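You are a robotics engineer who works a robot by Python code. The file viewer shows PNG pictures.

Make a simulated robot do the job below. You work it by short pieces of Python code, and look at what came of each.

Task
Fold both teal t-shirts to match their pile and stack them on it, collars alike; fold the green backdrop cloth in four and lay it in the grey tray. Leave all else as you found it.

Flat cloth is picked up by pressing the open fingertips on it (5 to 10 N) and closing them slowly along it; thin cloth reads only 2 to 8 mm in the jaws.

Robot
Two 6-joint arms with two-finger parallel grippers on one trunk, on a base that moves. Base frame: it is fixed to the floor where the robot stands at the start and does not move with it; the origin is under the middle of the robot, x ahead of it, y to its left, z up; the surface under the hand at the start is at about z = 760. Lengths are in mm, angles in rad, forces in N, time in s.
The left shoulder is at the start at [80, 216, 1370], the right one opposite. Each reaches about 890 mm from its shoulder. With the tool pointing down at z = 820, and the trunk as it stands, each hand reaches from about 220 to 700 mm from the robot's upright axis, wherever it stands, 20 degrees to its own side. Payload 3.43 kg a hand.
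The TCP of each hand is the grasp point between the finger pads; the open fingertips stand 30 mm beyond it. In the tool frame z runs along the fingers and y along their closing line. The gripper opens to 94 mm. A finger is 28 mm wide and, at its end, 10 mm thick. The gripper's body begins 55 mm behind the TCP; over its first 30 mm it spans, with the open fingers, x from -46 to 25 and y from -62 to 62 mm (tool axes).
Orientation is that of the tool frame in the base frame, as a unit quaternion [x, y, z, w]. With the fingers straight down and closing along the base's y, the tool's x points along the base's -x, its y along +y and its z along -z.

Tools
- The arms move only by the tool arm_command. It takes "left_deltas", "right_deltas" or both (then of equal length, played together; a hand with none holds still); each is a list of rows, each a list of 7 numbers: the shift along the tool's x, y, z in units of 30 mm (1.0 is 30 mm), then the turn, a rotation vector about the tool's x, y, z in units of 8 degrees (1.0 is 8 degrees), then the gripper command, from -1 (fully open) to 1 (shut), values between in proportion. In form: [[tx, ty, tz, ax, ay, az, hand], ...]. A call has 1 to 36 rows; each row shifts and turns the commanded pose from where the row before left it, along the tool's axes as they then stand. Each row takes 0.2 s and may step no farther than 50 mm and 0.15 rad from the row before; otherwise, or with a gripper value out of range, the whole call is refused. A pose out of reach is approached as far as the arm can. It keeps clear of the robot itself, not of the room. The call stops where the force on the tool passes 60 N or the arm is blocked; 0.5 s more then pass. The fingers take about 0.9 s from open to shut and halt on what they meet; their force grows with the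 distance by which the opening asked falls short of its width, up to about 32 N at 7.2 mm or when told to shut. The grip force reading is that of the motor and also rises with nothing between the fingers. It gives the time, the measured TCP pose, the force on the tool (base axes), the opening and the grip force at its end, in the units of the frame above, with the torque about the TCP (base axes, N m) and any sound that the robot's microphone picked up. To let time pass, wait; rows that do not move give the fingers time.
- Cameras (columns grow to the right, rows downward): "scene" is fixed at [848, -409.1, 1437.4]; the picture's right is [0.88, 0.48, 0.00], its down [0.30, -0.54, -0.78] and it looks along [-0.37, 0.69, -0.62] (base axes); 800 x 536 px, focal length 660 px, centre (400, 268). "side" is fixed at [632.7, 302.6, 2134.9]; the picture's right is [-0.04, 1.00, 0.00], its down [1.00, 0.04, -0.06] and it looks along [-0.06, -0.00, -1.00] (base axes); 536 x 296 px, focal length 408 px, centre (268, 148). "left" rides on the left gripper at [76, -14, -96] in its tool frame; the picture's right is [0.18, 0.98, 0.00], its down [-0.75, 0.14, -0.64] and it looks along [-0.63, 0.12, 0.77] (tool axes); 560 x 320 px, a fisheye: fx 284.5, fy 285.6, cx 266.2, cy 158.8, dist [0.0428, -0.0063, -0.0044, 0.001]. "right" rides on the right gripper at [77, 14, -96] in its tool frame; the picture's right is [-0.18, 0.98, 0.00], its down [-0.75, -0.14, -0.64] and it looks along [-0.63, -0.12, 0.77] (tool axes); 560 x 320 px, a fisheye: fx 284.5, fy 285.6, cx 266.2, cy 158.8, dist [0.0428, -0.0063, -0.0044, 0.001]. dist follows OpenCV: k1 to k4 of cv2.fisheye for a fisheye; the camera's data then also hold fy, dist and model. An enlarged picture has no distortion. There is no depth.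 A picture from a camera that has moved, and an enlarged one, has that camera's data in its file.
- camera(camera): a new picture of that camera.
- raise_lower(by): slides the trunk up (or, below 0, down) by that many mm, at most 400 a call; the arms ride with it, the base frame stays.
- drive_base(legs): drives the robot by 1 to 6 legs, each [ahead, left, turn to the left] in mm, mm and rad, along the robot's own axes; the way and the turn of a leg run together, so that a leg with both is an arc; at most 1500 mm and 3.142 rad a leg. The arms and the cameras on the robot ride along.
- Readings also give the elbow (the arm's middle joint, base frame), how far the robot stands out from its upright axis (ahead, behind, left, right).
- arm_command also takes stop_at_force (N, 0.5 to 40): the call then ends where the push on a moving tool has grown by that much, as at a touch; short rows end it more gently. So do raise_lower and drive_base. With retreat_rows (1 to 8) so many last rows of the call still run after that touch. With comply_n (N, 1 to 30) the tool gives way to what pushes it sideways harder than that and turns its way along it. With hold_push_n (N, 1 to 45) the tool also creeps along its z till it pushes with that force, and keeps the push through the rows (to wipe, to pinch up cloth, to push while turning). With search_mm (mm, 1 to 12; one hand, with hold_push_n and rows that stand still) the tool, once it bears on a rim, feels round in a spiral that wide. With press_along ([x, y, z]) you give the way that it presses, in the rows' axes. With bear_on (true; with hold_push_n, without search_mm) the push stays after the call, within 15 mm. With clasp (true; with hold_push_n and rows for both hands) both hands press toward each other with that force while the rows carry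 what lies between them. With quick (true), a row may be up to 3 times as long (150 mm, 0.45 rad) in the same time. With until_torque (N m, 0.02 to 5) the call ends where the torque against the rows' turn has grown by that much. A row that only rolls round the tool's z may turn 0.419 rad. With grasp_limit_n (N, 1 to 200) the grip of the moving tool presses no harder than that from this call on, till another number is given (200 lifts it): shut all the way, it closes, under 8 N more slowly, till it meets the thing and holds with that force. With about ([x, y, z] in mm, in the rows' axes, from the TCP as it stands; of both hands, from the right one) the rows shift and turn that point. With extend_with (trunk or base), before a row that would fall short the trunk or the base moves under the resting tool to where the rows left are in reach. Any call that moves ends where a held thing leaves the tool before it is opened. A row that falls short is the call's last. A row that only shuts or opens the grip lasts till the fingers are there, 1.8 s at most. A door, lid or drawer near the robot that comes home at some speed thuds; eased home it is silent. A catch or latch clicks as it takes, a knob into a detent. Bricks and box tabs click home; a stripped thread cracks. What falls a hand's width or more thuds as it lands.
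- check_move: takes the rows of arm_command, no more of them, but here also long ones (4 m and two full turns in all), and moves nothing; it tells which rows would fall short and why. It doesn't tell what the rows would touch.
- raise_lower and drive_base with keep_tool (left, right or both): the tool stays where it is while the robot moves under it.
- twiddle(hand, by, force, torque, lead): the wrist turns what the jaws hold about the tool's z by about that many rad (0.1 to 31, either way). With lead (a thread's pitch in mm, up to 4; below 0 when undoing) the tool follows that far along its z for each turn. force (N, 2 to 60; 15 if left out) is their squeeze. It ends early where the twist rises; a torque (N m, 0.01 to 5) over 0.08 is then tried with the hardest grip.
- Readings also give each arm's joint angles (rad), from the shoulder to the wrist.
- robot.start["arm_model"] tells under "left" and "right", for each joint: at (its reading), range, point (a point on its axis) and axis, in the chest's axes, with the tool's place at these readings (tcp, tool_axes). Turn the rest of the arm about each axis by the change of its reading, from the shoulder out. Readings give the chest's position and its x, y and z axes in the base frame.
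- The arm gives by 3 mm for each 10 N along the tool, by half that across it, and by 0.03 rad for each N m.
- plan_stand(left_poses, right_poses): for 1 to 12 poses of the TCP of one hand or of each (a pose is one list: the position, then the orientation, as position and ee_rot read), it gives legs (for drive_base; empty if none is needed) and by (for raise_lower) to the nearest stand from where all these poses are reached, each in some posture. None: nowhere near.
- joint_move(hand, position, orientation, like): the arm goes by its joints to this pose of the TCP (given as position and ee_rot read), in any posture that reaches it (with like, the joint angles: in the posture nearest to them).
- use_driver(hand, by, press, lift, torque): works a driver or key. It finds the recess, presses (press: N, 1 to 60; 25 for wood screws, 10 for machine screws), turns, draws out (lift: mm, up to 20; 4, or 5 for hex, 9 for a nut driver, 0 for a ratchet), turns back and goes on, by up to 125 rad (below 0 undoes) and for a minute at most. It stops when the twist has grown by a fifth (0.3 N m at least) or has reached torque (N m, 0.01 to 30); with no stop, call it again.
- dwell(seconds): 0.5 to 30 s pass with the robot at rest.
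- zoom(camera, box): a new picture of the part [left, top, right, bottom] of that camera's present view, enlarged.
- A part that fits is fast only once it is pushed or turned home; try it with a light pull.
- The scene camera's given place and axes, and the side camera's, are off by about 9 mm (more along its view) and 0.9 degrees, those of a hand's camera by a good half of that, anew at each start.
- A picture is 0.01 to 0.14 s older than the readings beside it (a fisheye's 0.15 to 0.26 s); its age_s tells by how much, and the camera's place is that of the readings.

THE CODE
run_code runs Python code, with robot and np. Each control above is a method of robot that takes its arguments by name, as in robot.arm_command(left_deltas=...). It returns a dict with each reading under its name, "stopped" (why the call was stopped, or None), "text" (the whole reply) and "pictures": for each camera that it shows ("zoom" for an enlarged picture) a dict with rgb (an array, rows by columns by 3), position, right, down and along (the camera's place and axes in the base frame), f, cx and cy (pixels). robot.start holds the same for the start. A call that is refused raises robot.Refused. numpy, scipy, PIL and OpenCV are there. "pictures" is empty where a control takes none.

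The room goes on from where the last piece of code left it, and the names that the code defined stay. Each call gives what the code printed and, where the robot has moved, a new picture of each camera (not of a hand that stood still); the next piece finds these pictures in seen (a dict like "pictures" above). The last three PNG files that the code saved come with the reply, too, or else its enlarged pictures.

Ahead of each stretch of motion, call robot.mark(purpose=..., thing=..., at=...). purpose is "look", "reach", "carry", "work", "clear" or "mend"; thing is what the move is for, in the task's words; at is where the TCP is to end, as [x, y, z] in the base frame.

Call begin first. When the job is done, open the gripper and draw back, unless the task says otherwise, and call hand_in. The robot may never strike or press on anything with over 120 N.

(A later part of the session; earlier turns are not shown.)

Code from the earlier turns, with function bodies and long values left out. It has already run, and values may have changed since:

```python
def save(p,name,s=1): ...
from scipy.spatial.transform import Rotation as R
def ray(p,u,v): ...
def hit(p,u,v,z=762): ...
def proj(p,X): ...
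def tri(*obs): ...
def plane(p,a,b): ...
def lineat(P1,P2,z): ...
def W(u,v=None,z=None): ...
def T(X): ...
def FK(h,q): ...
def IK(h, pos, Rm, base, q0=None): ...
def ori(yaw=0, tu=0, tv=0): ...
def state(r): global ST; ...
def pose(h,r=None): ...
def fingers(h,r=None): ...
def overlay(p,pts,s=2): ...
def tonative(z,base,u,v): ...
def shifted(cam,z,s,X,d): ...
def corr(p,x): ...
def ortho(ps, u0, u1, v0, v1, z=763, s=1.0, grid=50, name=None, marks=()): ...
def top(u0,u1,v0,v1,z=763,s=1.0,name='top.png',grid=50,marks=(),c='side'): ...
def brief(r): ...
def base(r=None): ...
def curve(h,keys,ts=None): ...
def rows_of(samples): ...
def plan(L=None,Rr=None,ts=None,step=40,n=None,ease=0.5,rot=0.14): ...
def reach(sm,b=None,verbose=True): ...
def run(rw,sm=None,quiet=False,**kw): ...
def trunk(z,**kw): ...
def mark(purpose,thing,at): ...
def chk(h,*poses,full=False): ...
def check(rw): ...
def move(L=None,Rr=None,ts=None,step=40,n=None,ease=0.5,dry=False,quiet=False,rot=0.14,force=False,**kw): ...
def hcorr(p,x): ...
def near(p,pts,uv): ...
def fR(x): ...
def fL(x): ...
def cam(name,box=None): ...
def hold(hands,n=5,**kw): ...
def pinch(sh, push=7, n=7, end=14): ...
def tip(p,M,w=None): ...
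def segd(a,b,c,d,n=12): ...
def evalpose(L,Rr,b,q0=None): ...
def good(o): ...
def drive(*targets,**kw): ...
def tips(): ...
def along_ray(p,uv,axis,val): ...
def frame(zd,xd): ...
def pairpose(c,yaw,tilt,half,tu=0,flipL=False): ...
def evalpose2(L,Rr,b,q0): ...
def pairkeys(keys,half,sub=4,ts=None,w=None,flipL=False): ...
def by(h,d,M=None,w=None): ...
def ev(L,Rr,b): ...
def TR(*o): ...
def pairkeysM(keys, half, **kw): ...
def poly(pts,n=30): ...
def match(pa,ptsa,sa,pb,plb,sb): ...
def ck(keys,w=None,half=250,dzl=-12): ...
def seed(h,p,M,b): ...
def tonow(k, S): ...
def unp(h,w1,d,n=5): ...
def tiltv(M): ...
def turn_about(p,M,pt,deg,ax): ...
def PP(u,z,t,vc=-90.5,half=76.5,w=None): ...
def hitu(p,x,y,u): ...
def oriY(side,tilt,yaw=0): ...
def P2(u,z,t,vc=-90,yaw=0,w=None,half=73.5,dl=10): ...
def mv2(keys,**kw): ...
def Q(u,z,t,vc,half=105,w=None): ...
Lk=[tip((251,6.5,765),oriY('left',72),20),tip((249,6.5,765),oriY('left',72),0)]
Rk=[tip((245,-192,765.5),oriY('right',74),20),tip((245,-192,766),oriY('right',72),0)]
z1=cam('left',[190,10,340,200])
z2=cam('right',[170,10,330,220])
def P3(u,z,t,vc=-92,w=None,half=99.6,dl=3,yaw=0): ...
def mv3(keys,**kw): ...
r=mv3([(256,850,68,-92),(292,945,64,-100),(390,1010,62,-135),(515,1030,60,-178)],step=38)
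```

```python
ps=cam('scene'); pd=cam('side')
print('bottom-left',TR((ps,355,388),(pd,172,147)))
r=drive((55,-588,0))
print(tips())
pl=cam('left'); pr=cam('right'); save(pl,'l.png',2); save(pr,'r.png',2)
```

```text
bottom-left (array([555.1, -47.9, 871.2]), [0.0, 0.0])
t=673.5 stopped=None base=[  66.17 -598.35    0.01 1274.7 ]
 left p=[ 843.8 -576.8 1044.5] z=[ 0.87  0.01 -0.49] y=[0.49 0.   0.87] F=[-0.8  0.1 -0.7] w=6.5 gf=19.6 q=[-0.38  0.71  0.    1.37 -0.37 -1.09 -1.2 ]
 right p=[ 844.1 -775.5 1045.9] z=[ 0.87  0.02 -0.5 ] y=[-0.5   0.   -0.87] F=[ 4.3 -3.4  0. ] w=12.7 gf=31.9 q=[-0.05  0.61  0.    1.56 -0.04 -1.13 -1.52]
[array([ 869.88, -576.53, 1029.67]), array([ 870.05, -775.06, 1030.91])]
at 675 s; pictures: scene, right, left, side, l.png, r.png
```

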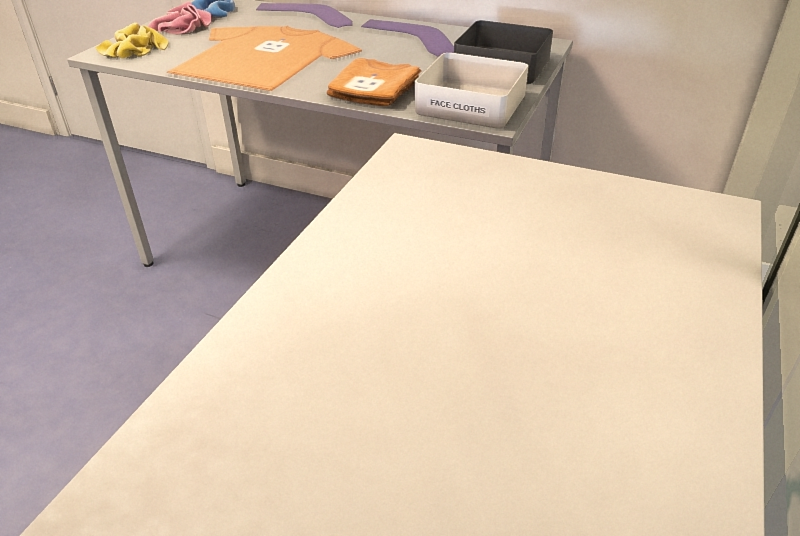

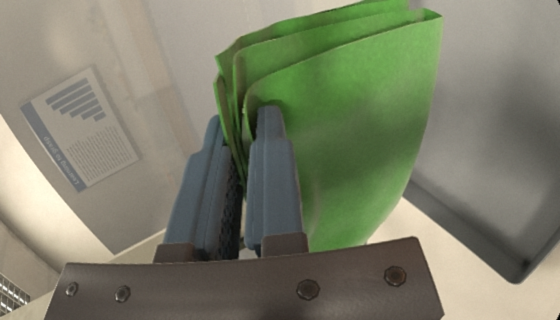

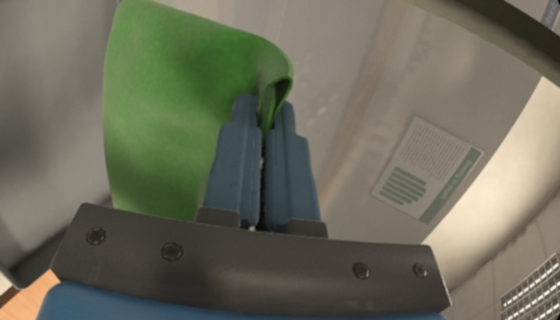

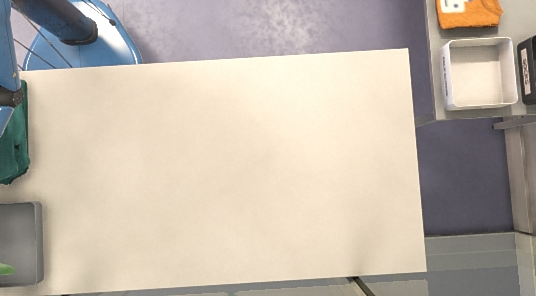

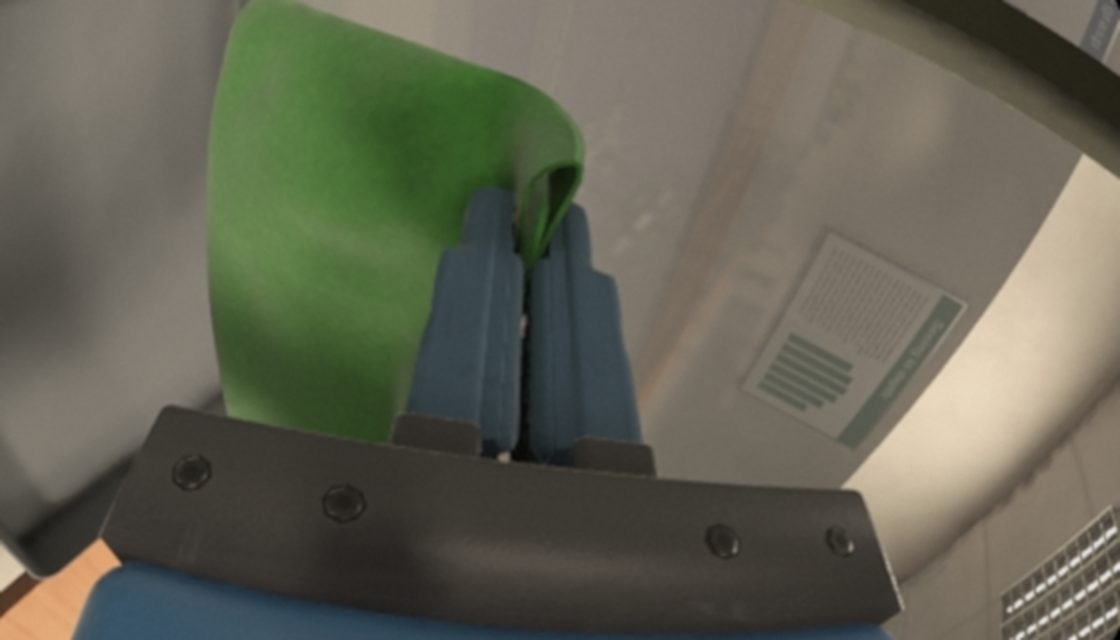

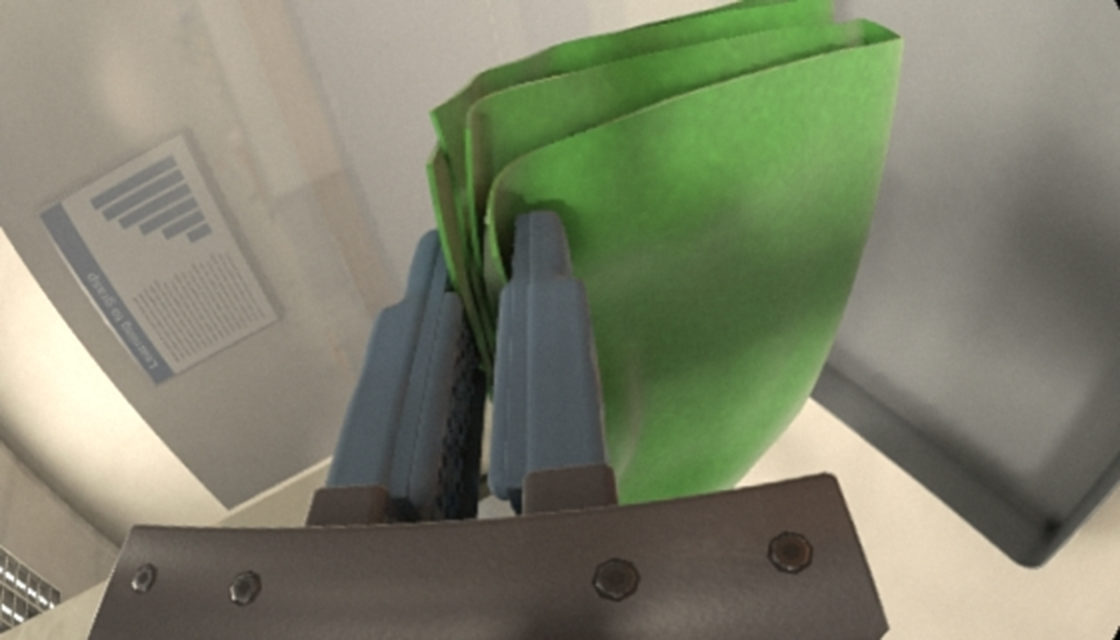

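```python
for (x,y) in [(35,575),(0,545),(70,562),(100,541)]: print('L',np.round(T(hit(pl,x/2,y/2,806))))
for (x,y) in [(1030,567),(815,402),(920,484),(1118,468)]: print('R',np.round(T(hit(pr,x/2,y/2,806))))
print('bottom right corner',[np.round(T(hit(pr,x/2,y/2,868))) for x,y in((900,40),(865,20),(832,0))])
print('bottom left corner',[np.round(T(hit(pl,x/2,y/2,870))) for x,y in((240,10),(210,200))])
top(660,1020,-660,-460,z=870,s=2.2)
```

```text
L [ 707. -848.  806.]
L [ 704. -805.  806.]
L [ 732. -863.  806.]
L [ 759. -867.  806.]
R [ 711. -522.  806.]
R [ 908. -516.  806.]
R [ 808. -516.  806.]
R [ 711. -629.  806.]
bottom right corner [array([ 860., -800.,  868.]), array([ 875., -804.,  868.]), array([ 890., -810.,  868.])]
bottom left corner [array([ 900., -551.,  870.]), array([ 878., -632.,  870.])]
at 675 s; pictures: top.png
```

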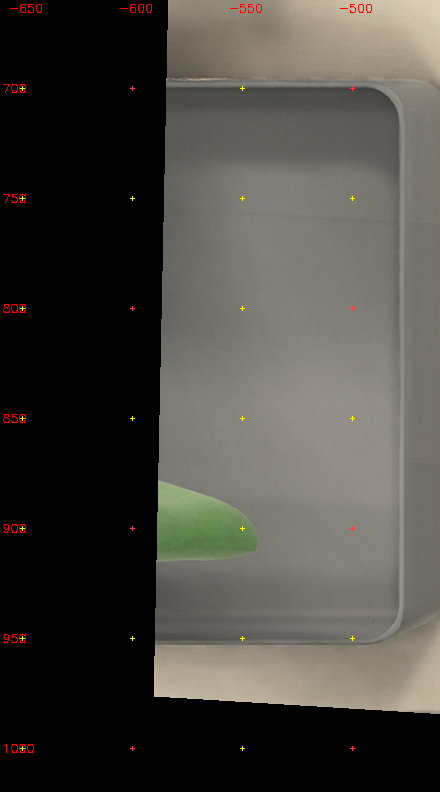

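```python
r=mv3([(893,990,64,-681),(903,948,67,-683),(885,926,66,-683),(858,908,62,-683),(838,888,57,-683)],ts=[1,2,2.7,3.4,4],n=11,ease=0.4)
print(tips())
pl=cam('left'); pr=cam('right'); save(pl,'l.png',2); save(pr,'r.png',2)
top(660,1020,-660,-460,z=775,s=2.2)
```

```text
t=677.2 stopped=None base=[  66.34 -598.66    0.01 1274.7 ]
 left p=[ 814.5 -585.   903. ] z=[ 0.84  0.   -0.54] y=[0.54 0.   0.84] F=[-2.4 -0.3 -0.3] w=6.5 gf=19.8 q=[-0.4   0.55  0.    1.23 -0.44 -0.87 -1.06]
 right p=[ 811.6 -784.   904.9] z=[ 0.84  0.   -0.55] y=[-0.55 -0.   -0.84] F=[ 2.6 -3.4 -1.8] w=12.5 gf=32.2 q=[-0.05  0.41  0.    1.46 -0.06 -0.88 -1.51]
  left joints allow a turn about the tool's z of: [1.92, -4.014] | right joints allow a turn about the tool's z of: [4.538, -1.396]
[array([ 839.65, -584.96,  886.7 ]), array([ 836.7 , -783.94,  888.48])]
at 678 s; pictures: scene, right, left, side, l.png, r.png, top.png
```

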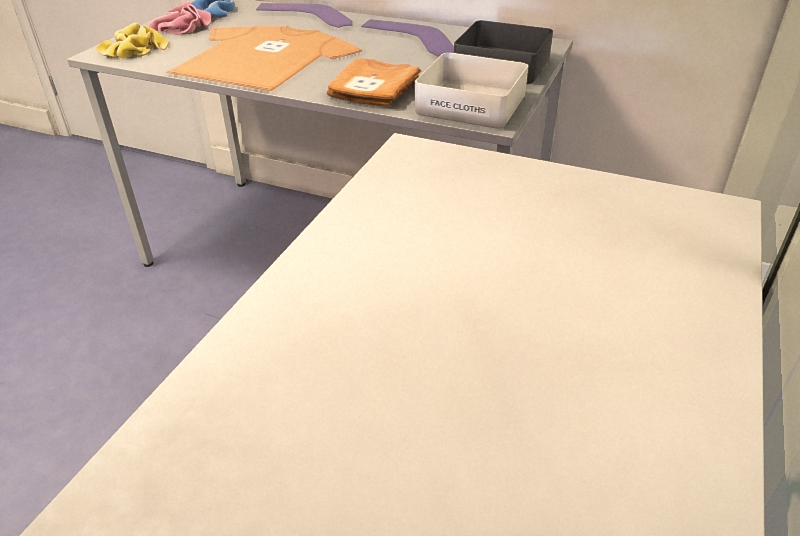

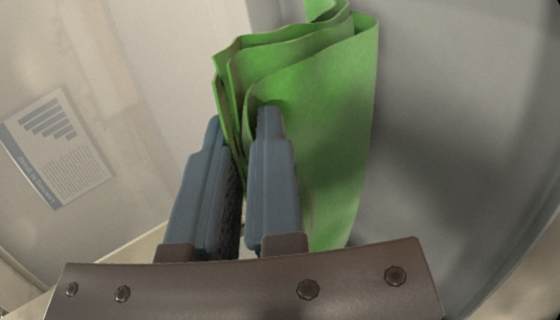

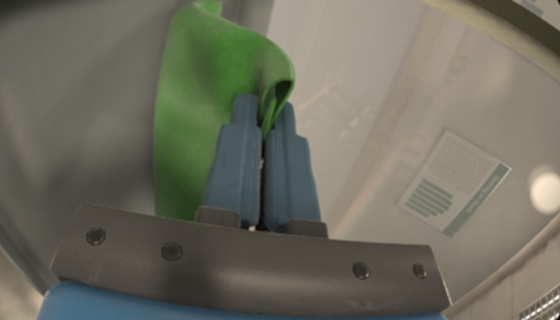

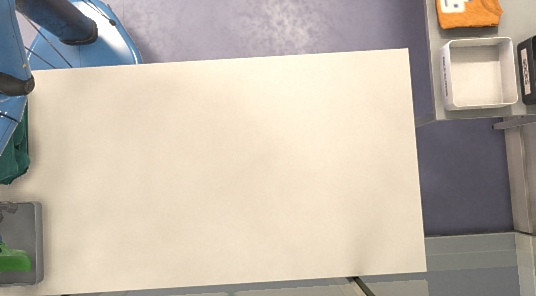

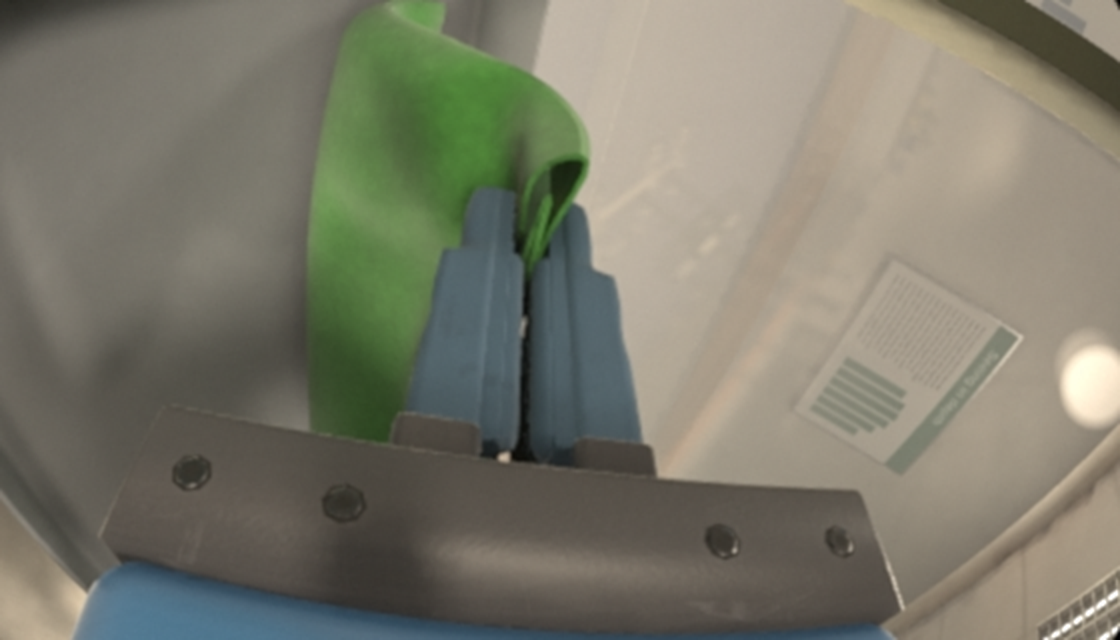

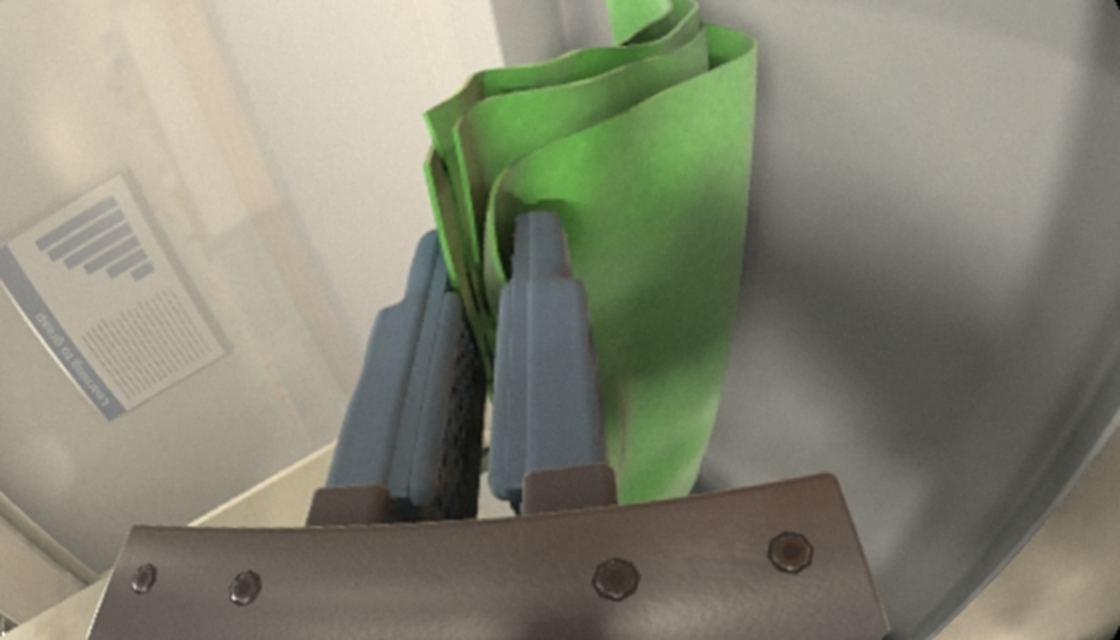

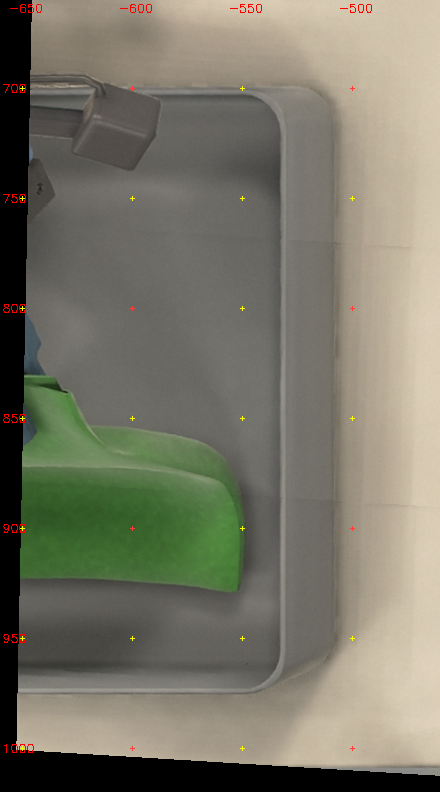

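```python
z2=cam('right',[270,0,400,90]); save(z2,'zr.png',1.4)
print([np.round(T(hit(pr,x/2,y/2,768))) for x,y in((755,40),(708,27),(697,5),(610,5),(740,280),(700,480))])
```

```text
[array([ 854., -809.,  768.]), array([ 876., -811.,  768.]), array([ 880., -819.,  768.]), array([ 932., -816.,  768.]), array([ 860., -701.,  768.]), array([ 881., -520.,  768.])]
at 678 s; pictures: zr.png
```

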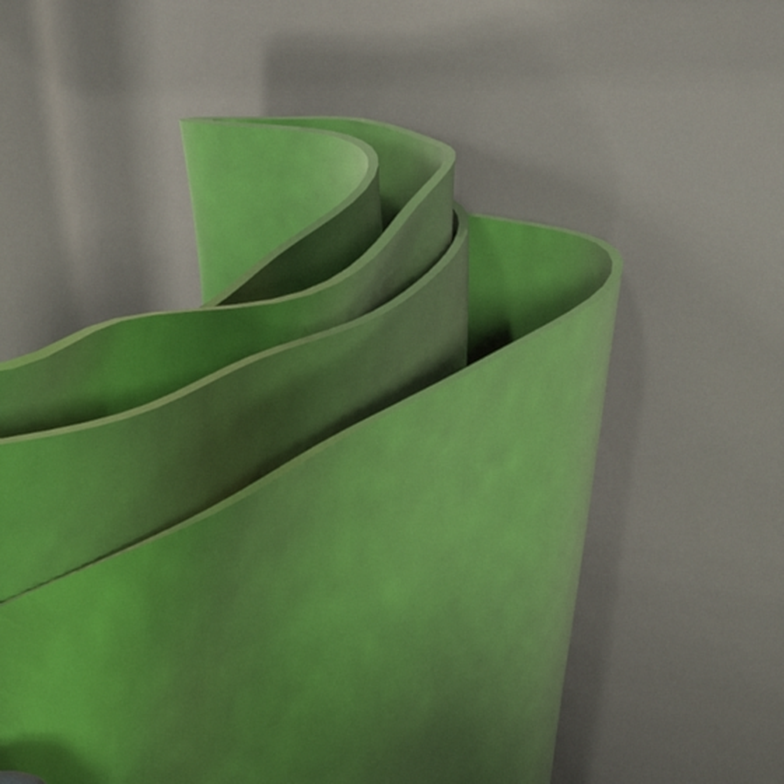

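```python
r=mv3([(806,850,50,-684),(780,814,42,-684),(766,787,36,-684)],n=9,ease=0.7)
print(tips())
pl=cam('left'); pr=cam('right'); save(pl,'l.png',2); save(pr,'r.png',2)
top(660,1020,-660,-460,z=775,s=2.2)
```

```text
t=679.9 stopped=None base=[  66.33 -598.76    0.01 1274.7 ]
 left p=[ 749.2 -583.5  810.8] z=[ 0.59  0.   -0.81] y=[0.81 0.   0.59] F=[-1.3 -0.3 -0.8] w=6.5 gf=18.8 q=[-0.4   0.5   0.    1.19 -0.26 -1.12 -1.13]
 right p=[ 748.5 -783.3  812.5] z=[ 0.59 -0.   -0.81] y=[-0.81  0.   -0.59] F=[ 2.8 -2.6 -0.7] w=4.9 gf=9.2 q=[-0.05  0.36  0.    1.42 -0.04 -1.15 -1.5 ]
  left joints allow a turn about the tool's z of: [1.745, -4.014] | right joints allow a turn about the tool's z of: [4.363, -1.396]
[array([ 766.82, -583.46,  786.52]), array([ 766.17, -783.35,  788.29])]
at 680 s; pictures: scene, right, left, side, l.png, r.png, top.png
```

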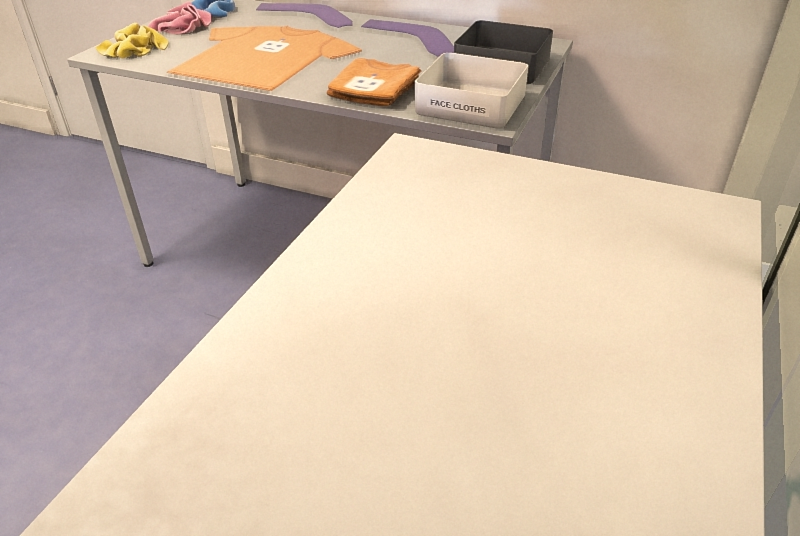

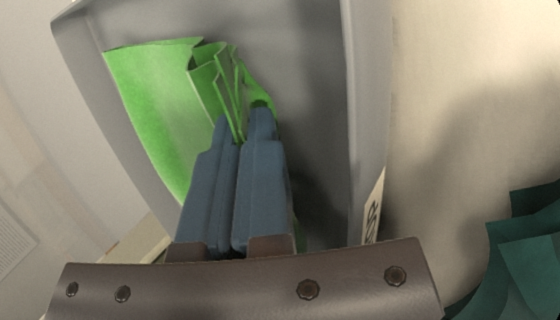

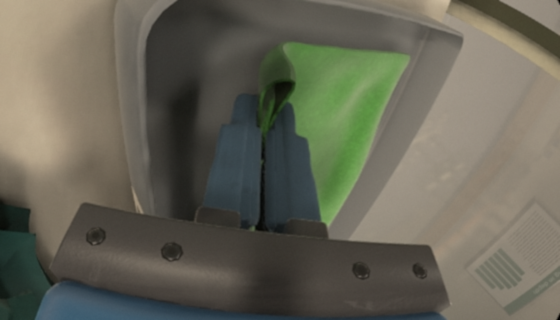

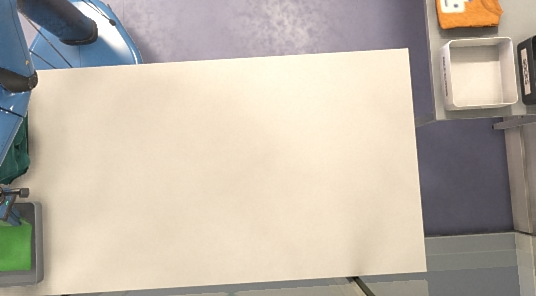

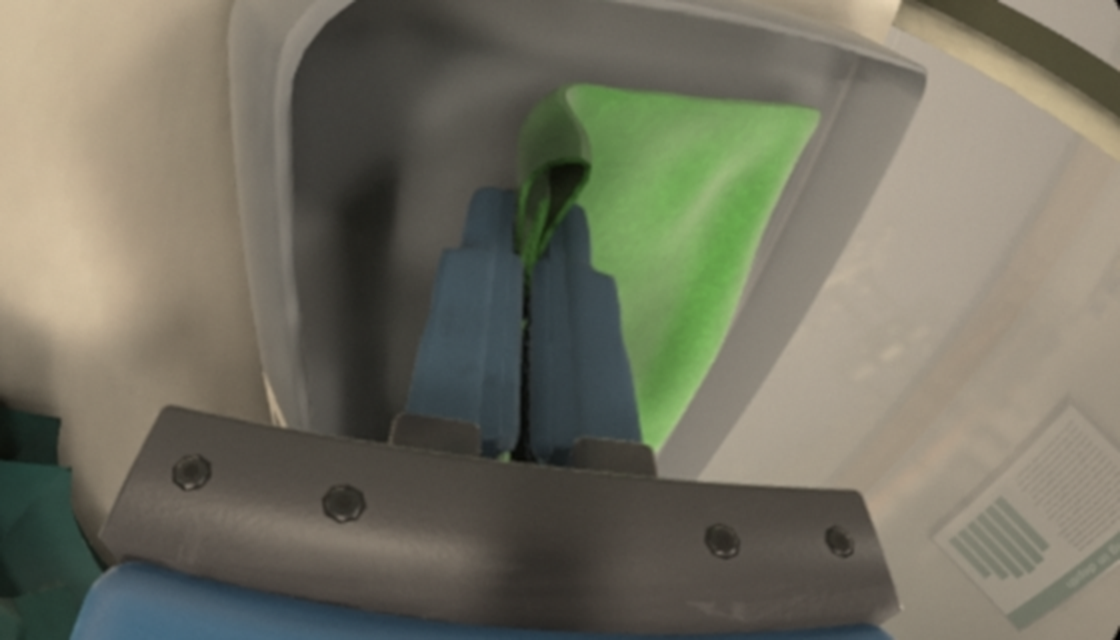

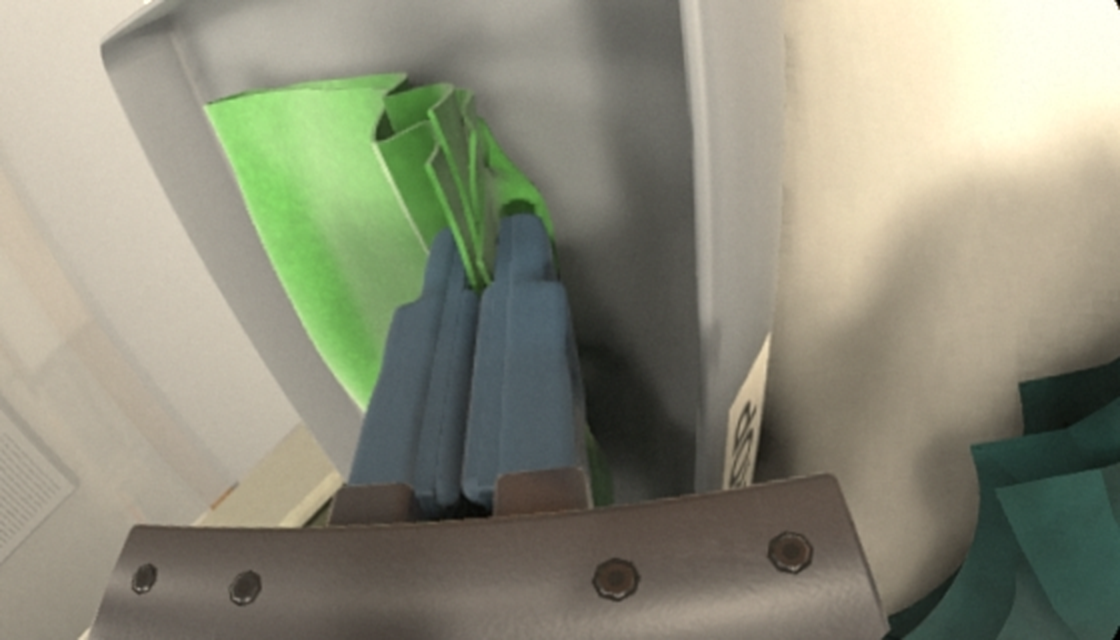

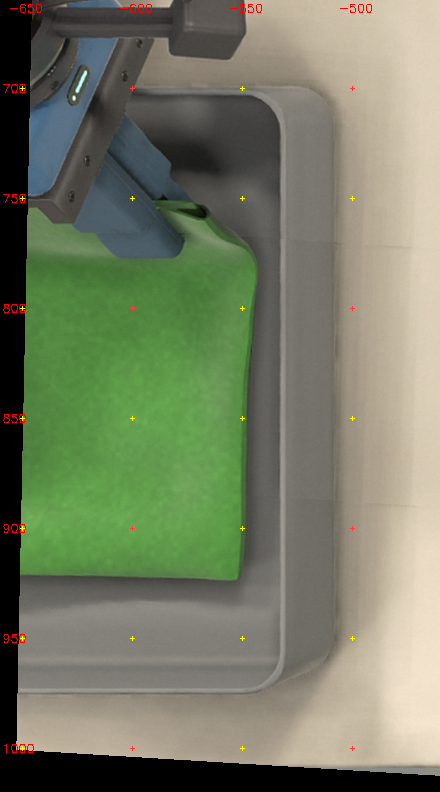

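```python
z2=cam('right',[150,20,300,150]); save(z2,'zr.png',1.4)
z1=cam('left',[210,20,340,150]); save(z1,'zl.png',1.2)
```

```text
at 680 s; pictures: zr.png, zl.png
```

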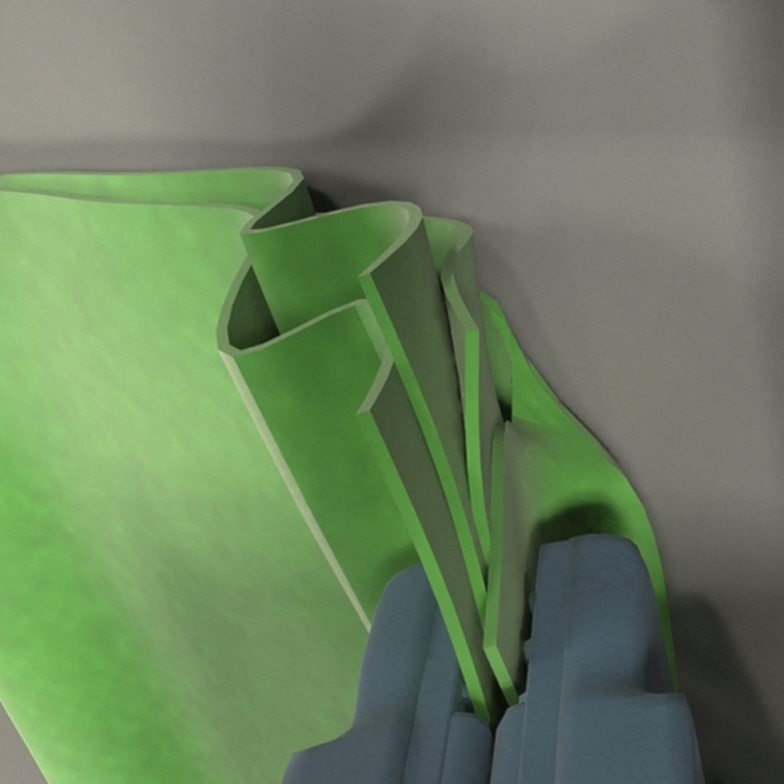

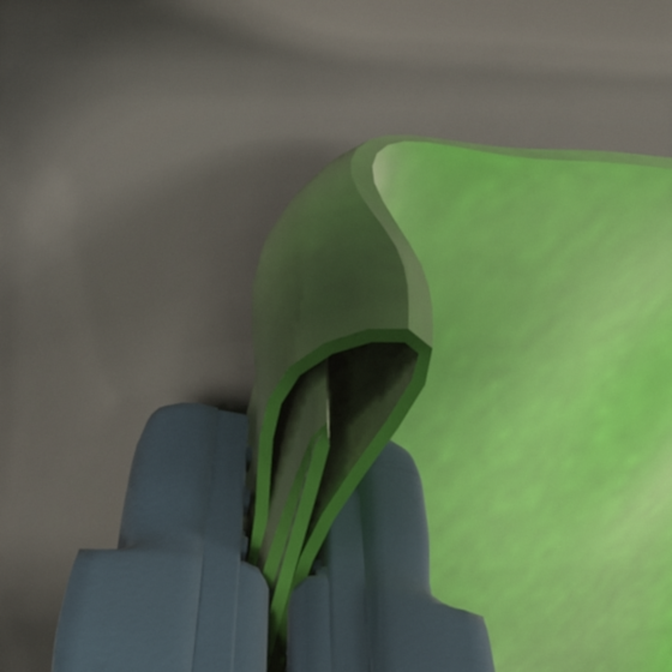

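```python
print('far right corner',[np.round(T(hit(pr,205/2,103/2,z))) for z in (770,780,790)])
print('far edge',[np.round(T(hit(pr,x/2,y/2,778))) for x,y in ((250,220),(310,340))])
print('ripple foot',np.round(T(hit(pr,407/2,75/2,768))), 'crest',[np.round(T(hit(pr,375/2,141/2,z))) for z in (785,795,805)])
print('near rim',[np.round(T(hit(pr,x/2,y/2,806))) for x,y in ((682,20),(697,250),(697,450))],[np.round(T(hit(pl,x/2,y/2,806))) for x,y in ((293,120),(300,350))])
print('left far corner',np.round(T(hit(pl,819/2,111/2,778))))
for (u,z,t) in [(748,800,27),(750,788,25)]:
    print(ev(*P3(u,z,t,-684),base()))
```

```text
far right corner [array([ 955., -822.,  770.]), array([ 927., -825.,  780.]), array([ 899., -829.,  790.])]
far edge [array([ 944., -762.,  778.]), array([ 948., -681.,  778.])]
ripple foot [ 804. -825.  768.] crest [array([ 804., -812.,  785.]), array([ 789., -818.,  795.]), array([ 774., -823.,  805.])]
near rim [array([ 707., -844.,  806.]), array([ 707., -812.,  806.]), array([ 707., -766.,  806.])] [array([ 704., -537.,  806.]), array([ 702., -580.,  806.])]
left far corner [ 924. -555.  778.]
(True, {'left': (0, 134, 297, 983), 'right': (0, 136, 298, 957)})
(True, {'left': (0, 134, 297, 989), 'right': (0, 137, 298, 962)})
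at 680 s; pictures: none, as the robot has not moved
```

```python
Lk=[tip((762,-583.5,792),oriY('left',32)),tip((757,-583.5,787),oriY('left',29))]
Rk=[tip((756,-783.5,797),oriY('right',30)),tip((747,-783.5,790),oriY('right',26))]
r=move(L=Lk,Rr=Rk,n=4)
print(tips())
z2=cam('right',[80,0,380,200]); save(z2,'zr.png',1.6)
z1=cam('left',[160,0,460,200]); save(z1,'zl.png',1.4)
top(660,1020,-660,-460,z=775,s=2.2)
```

```text
t=681.3 stopped=None base=[  66.34 -598.66    0.01 1274.7 ]
 left p=[ 741.9 -584.   813.2] z=[ 0.49 -0.   -0.87] y=[ 0.87 -0.    0.49] F=[-0.4 -0.6 -0.6] w=6.3 gf=19.0 q=[-0.4   0.54  0.    1.18 -0.19 -1.24 -1.17]
 right p=[ 733.8 -783.7  817.2] z=[ 0.44  0.   -0.9 ] y=[-0.9  -0.   -0.44] F=[ 3.8 -2.6  0.7] w=4.9 gf=9.7 q=[-0.04  0.42  0.    1.4  -0.02 -1.37 -1.52]
  left joints allow a turn about the tool's z of: [1.745, -4.189] | right joints allow a turn about the tool's z of: [4.538, -1.396]
[array([ 756.55, -584.1 ,  787.01]), array([ 747.  , -783.55,  790.24])]
at 681 s; pictures: scene, right, left, side, zr.png, zl.png, top.png
```

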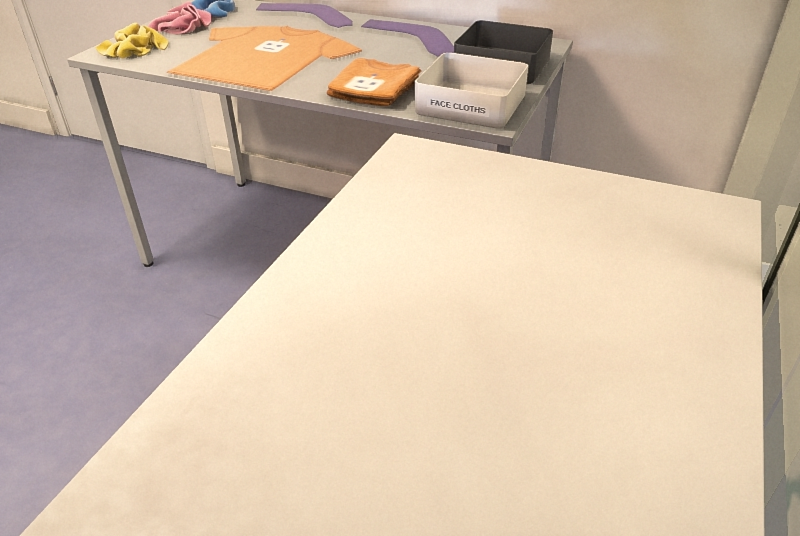

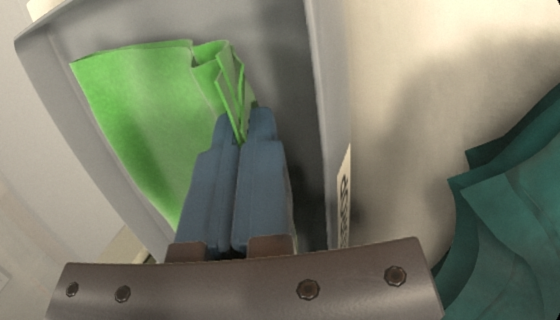

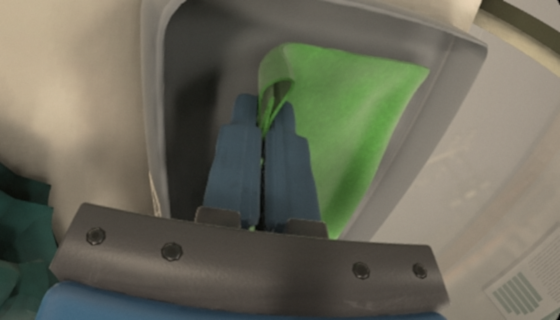

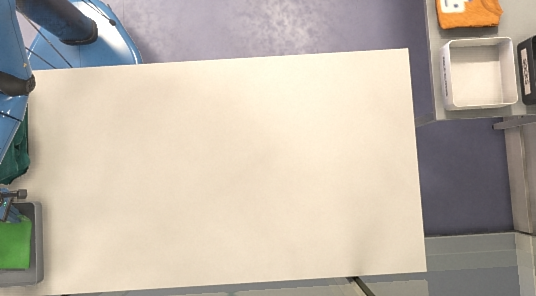

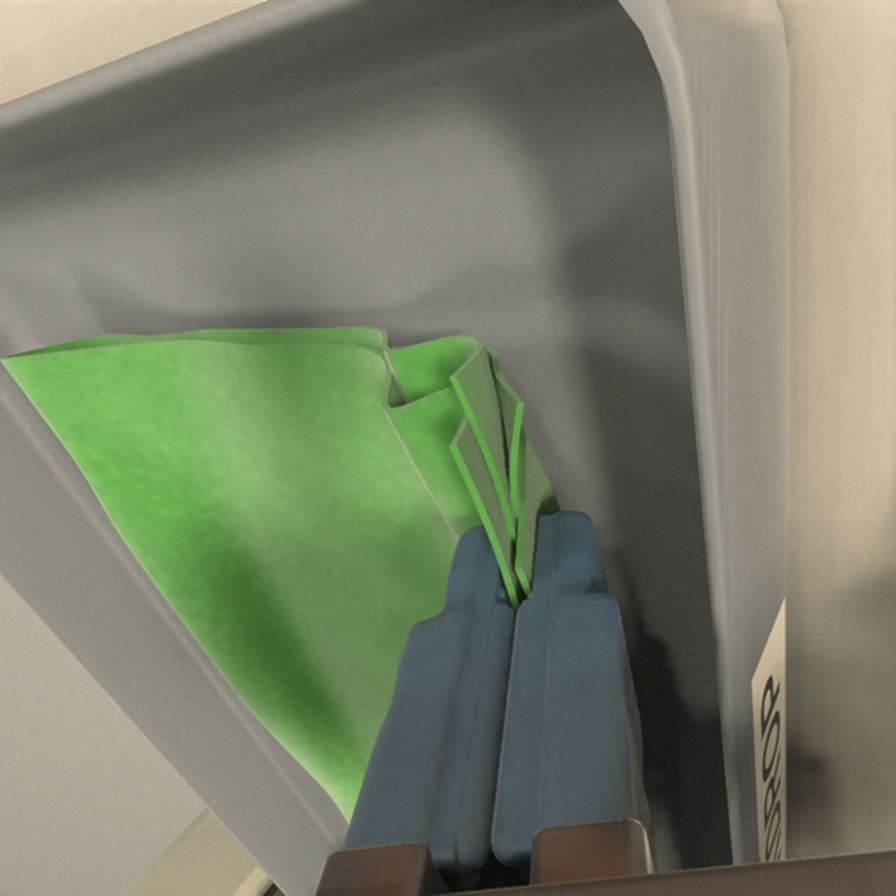

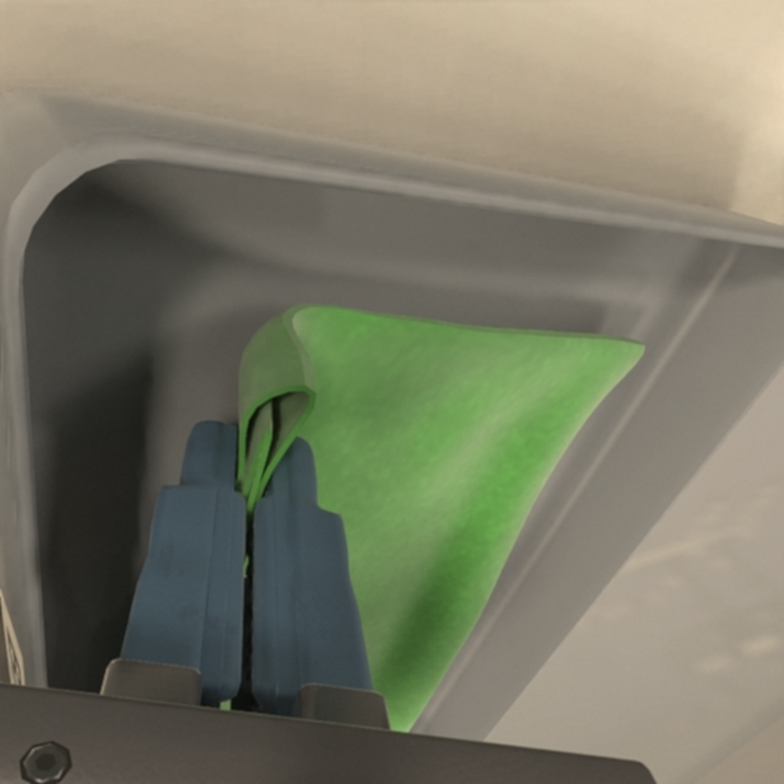

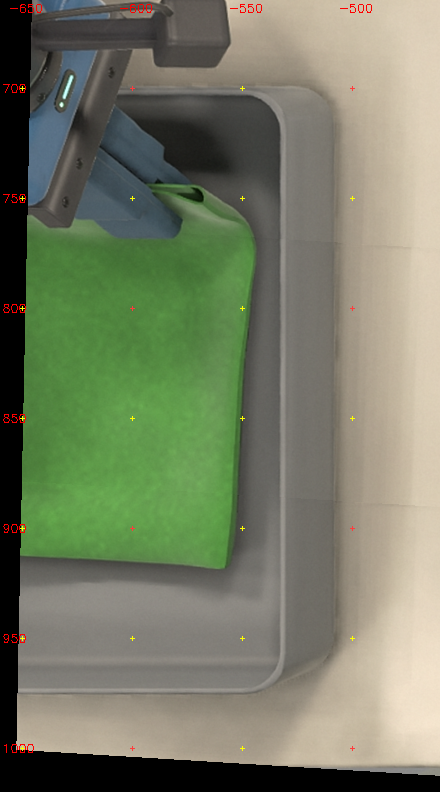

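```python
r=move(L=[tip((768,-583.5,784),oriY('left',38))],Rr=[tip((767,-783.5,785),oriY('right',38))],n=4,quiet=True)
mark('clear','green backdrop cloth',(715,-683,925))
tl,tr=tips(); Ml=pose('left')[1]; Mr=pose('right')[1]
r=move(L=[tip(tl,Ml,20)],Rr=[tip(tr,Mr,20)],n=1,quiet=True)
r=move(L=[tip((757,-583.5,796),Ml,21),tip((749,-583,820),Ml,22),tip((742,-582,865),Ml,30)],Rr=[tip((756,-783.5,797),Mr,21),tip((748,-783.5,821),Mr,22),tip((742,-784,865),Mr,30)],n=8,ease=0.6)
print(tips())
pl=cam('left'); pr=cam('right'); save(pl,'l.png',2); save(pr,'r.png',2)
top(660,1020,-660,-460,z=775,s=2.2)
```

```text
t=685.7 stopped=None base=[  66.33 -598.76    0.01 1274.7 ]
 left p=[ 723.6 -582.4  889.4] z=[ 0.61  0.   -0.79] y=[ 0.79 -0.    0.61] F=[-0.6  0.4 -0.1] w=30.2 gf=0.1 q=[-0.43  0.45  0.    1.52 -0.26 -1.36 -1.17]
 right p=[ 722.9 -783.9  888.2] z=[ 0.62  0.01 -0.79] y=[-0.79 -0.   -0.62] F=[ 2.8 -2.4 -1.8] w=28.9 gf=0.0 q=[-0.05  0.32  0.    1.71 -0.03 -1.37 -1.52]
  left joints allow a turn about the tool's z of: [1.745, -4.189] | right joints allow a turn about the tool's z of: [4.538, -1.396]
[array([ 741.93, -582.32,  865.66]), array([ 741.35, -783.73,  864.57])]
at 686 s; pictures: scene, right, left, side, l.png, r.png, top.png
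```

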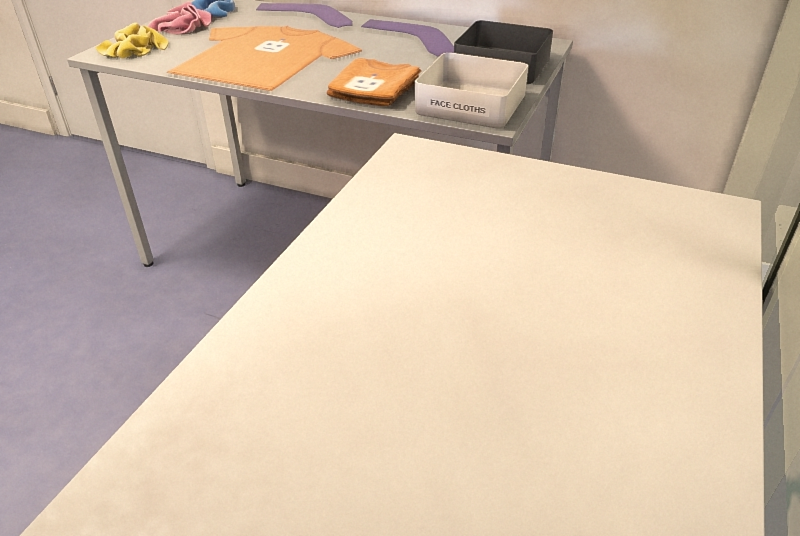

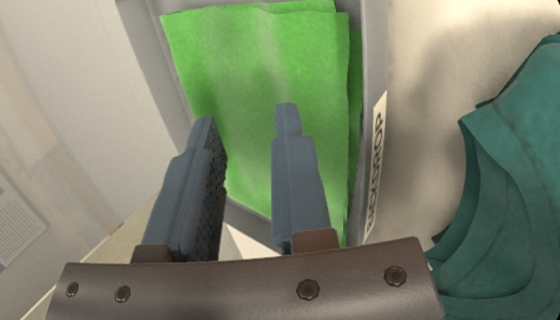

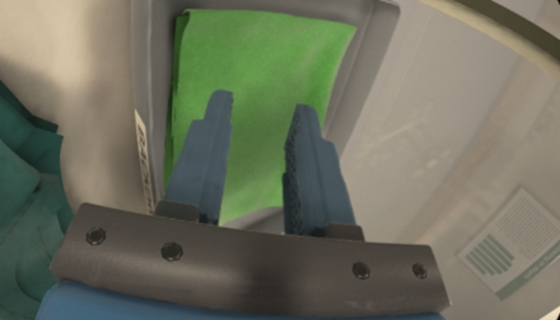

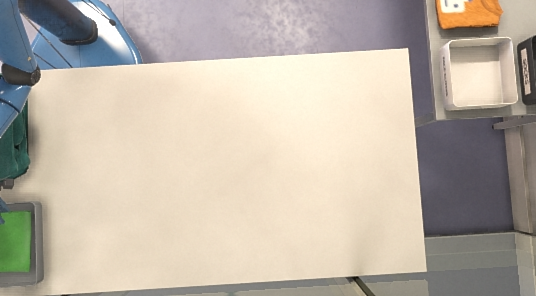

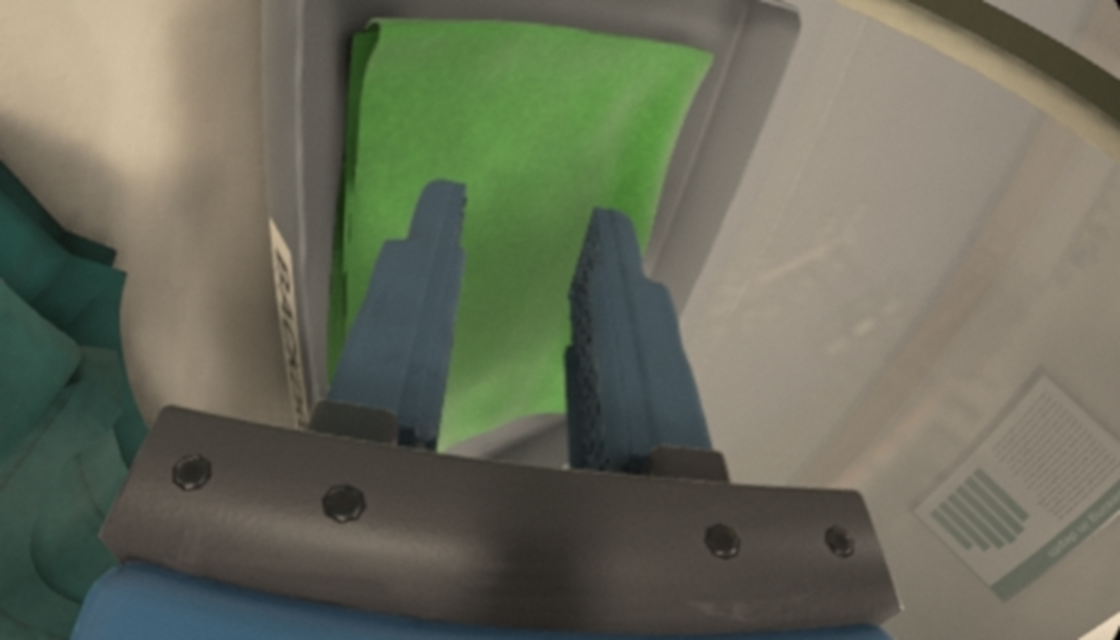

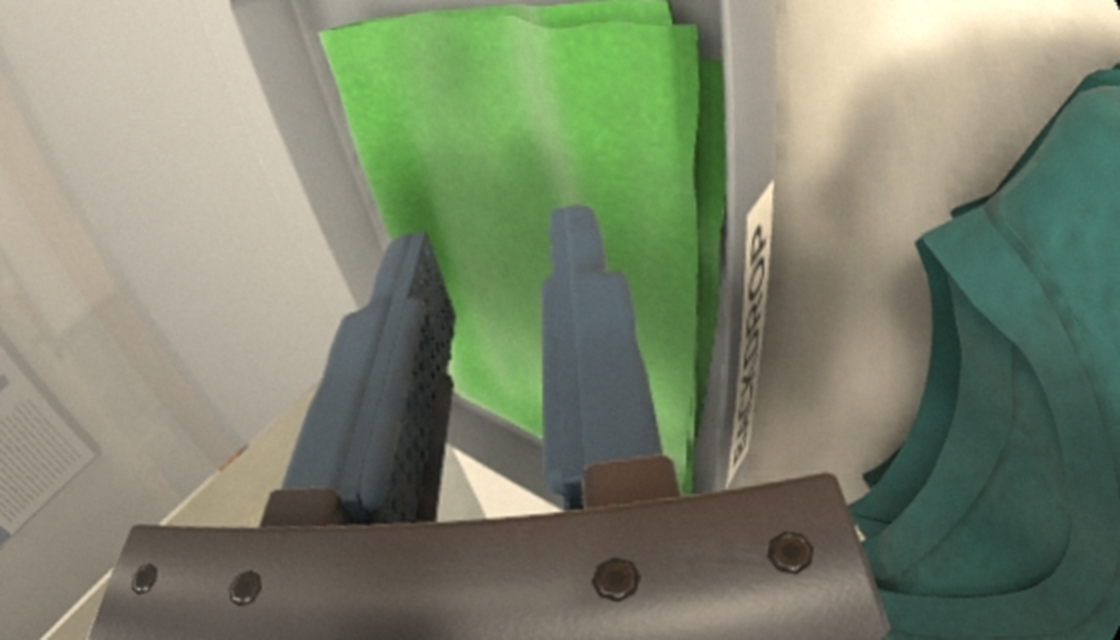

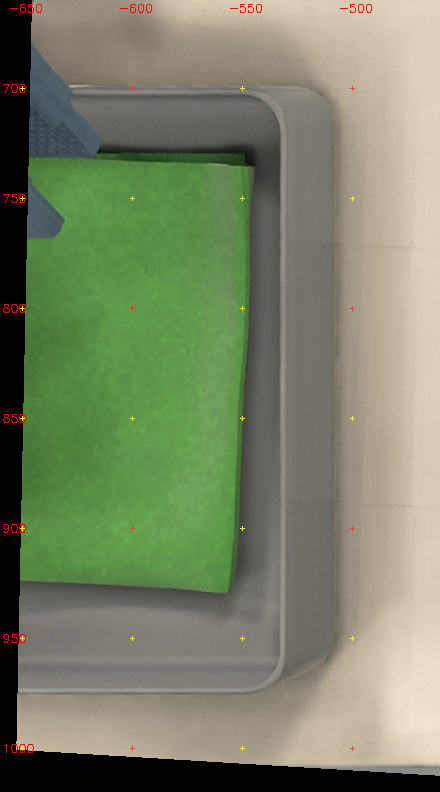

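```python
mark('clear','green backdrop cloth',(640,-683,1090))
k1=PP(722,960,34,vc=-683,half=105,w=60); k2=PP(655,1060,28,vc=-683,half=115,w=90)
r=move(L=[k1[0],k2[0]],Rr=[k1[1],k2[1]],step=36)
print(tips())
pl=cam('left'); pr=cam('right'); save(pl,'l.png',2); save(pr,'r.png',2)
```

```text
check: 8 left hand would fall short: row 7, 8 (row 7: joint 5 at its end (1 is at the shoulder); short by 19.0 mm and 0.017 rad; the last pose is in reach with the trunk moved by 100.0 mm; with extend_with the robot looks for a place from which the rows are in reach)
right hand would fall short: row 6, 7, 8 (row 6: joint 5 at its end (1 is at the shoulder); short by 9.0 mm and 0.017 rad; the last pose is in reach with the trunk moved by 100.0 mm; with extend_with the robot looks for a place from which the rows are in reach)
 reach left n 8 err [ 0  0  0  0  0  0  0 15 28] elbow zmin 963 q [-0.45  0.59  0.    2.   -0.25 -2.01 -1.31]
 reach right n 8 err [ 0  0  0  0  0  0  7 25 38] elbow zmin 942 q [-0.03  0.48  0.    2.18 -0.02 -2.01 -1.55]
Traceback (most recent call last):
  File "code236", line 4, in <module>
    r=move(L=[k1[0],k2[0]],Rr=[k1[1],k2[1]],step=36)
  File "code12", line 17, in move
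    if not ok and not force: raise Exception('not in reach')
                             ^^^^^^^^^^^^^^^^^^^^^^^^^^^^^^^
Exception: not in reach
at 686 s; pictures: scene, side
```

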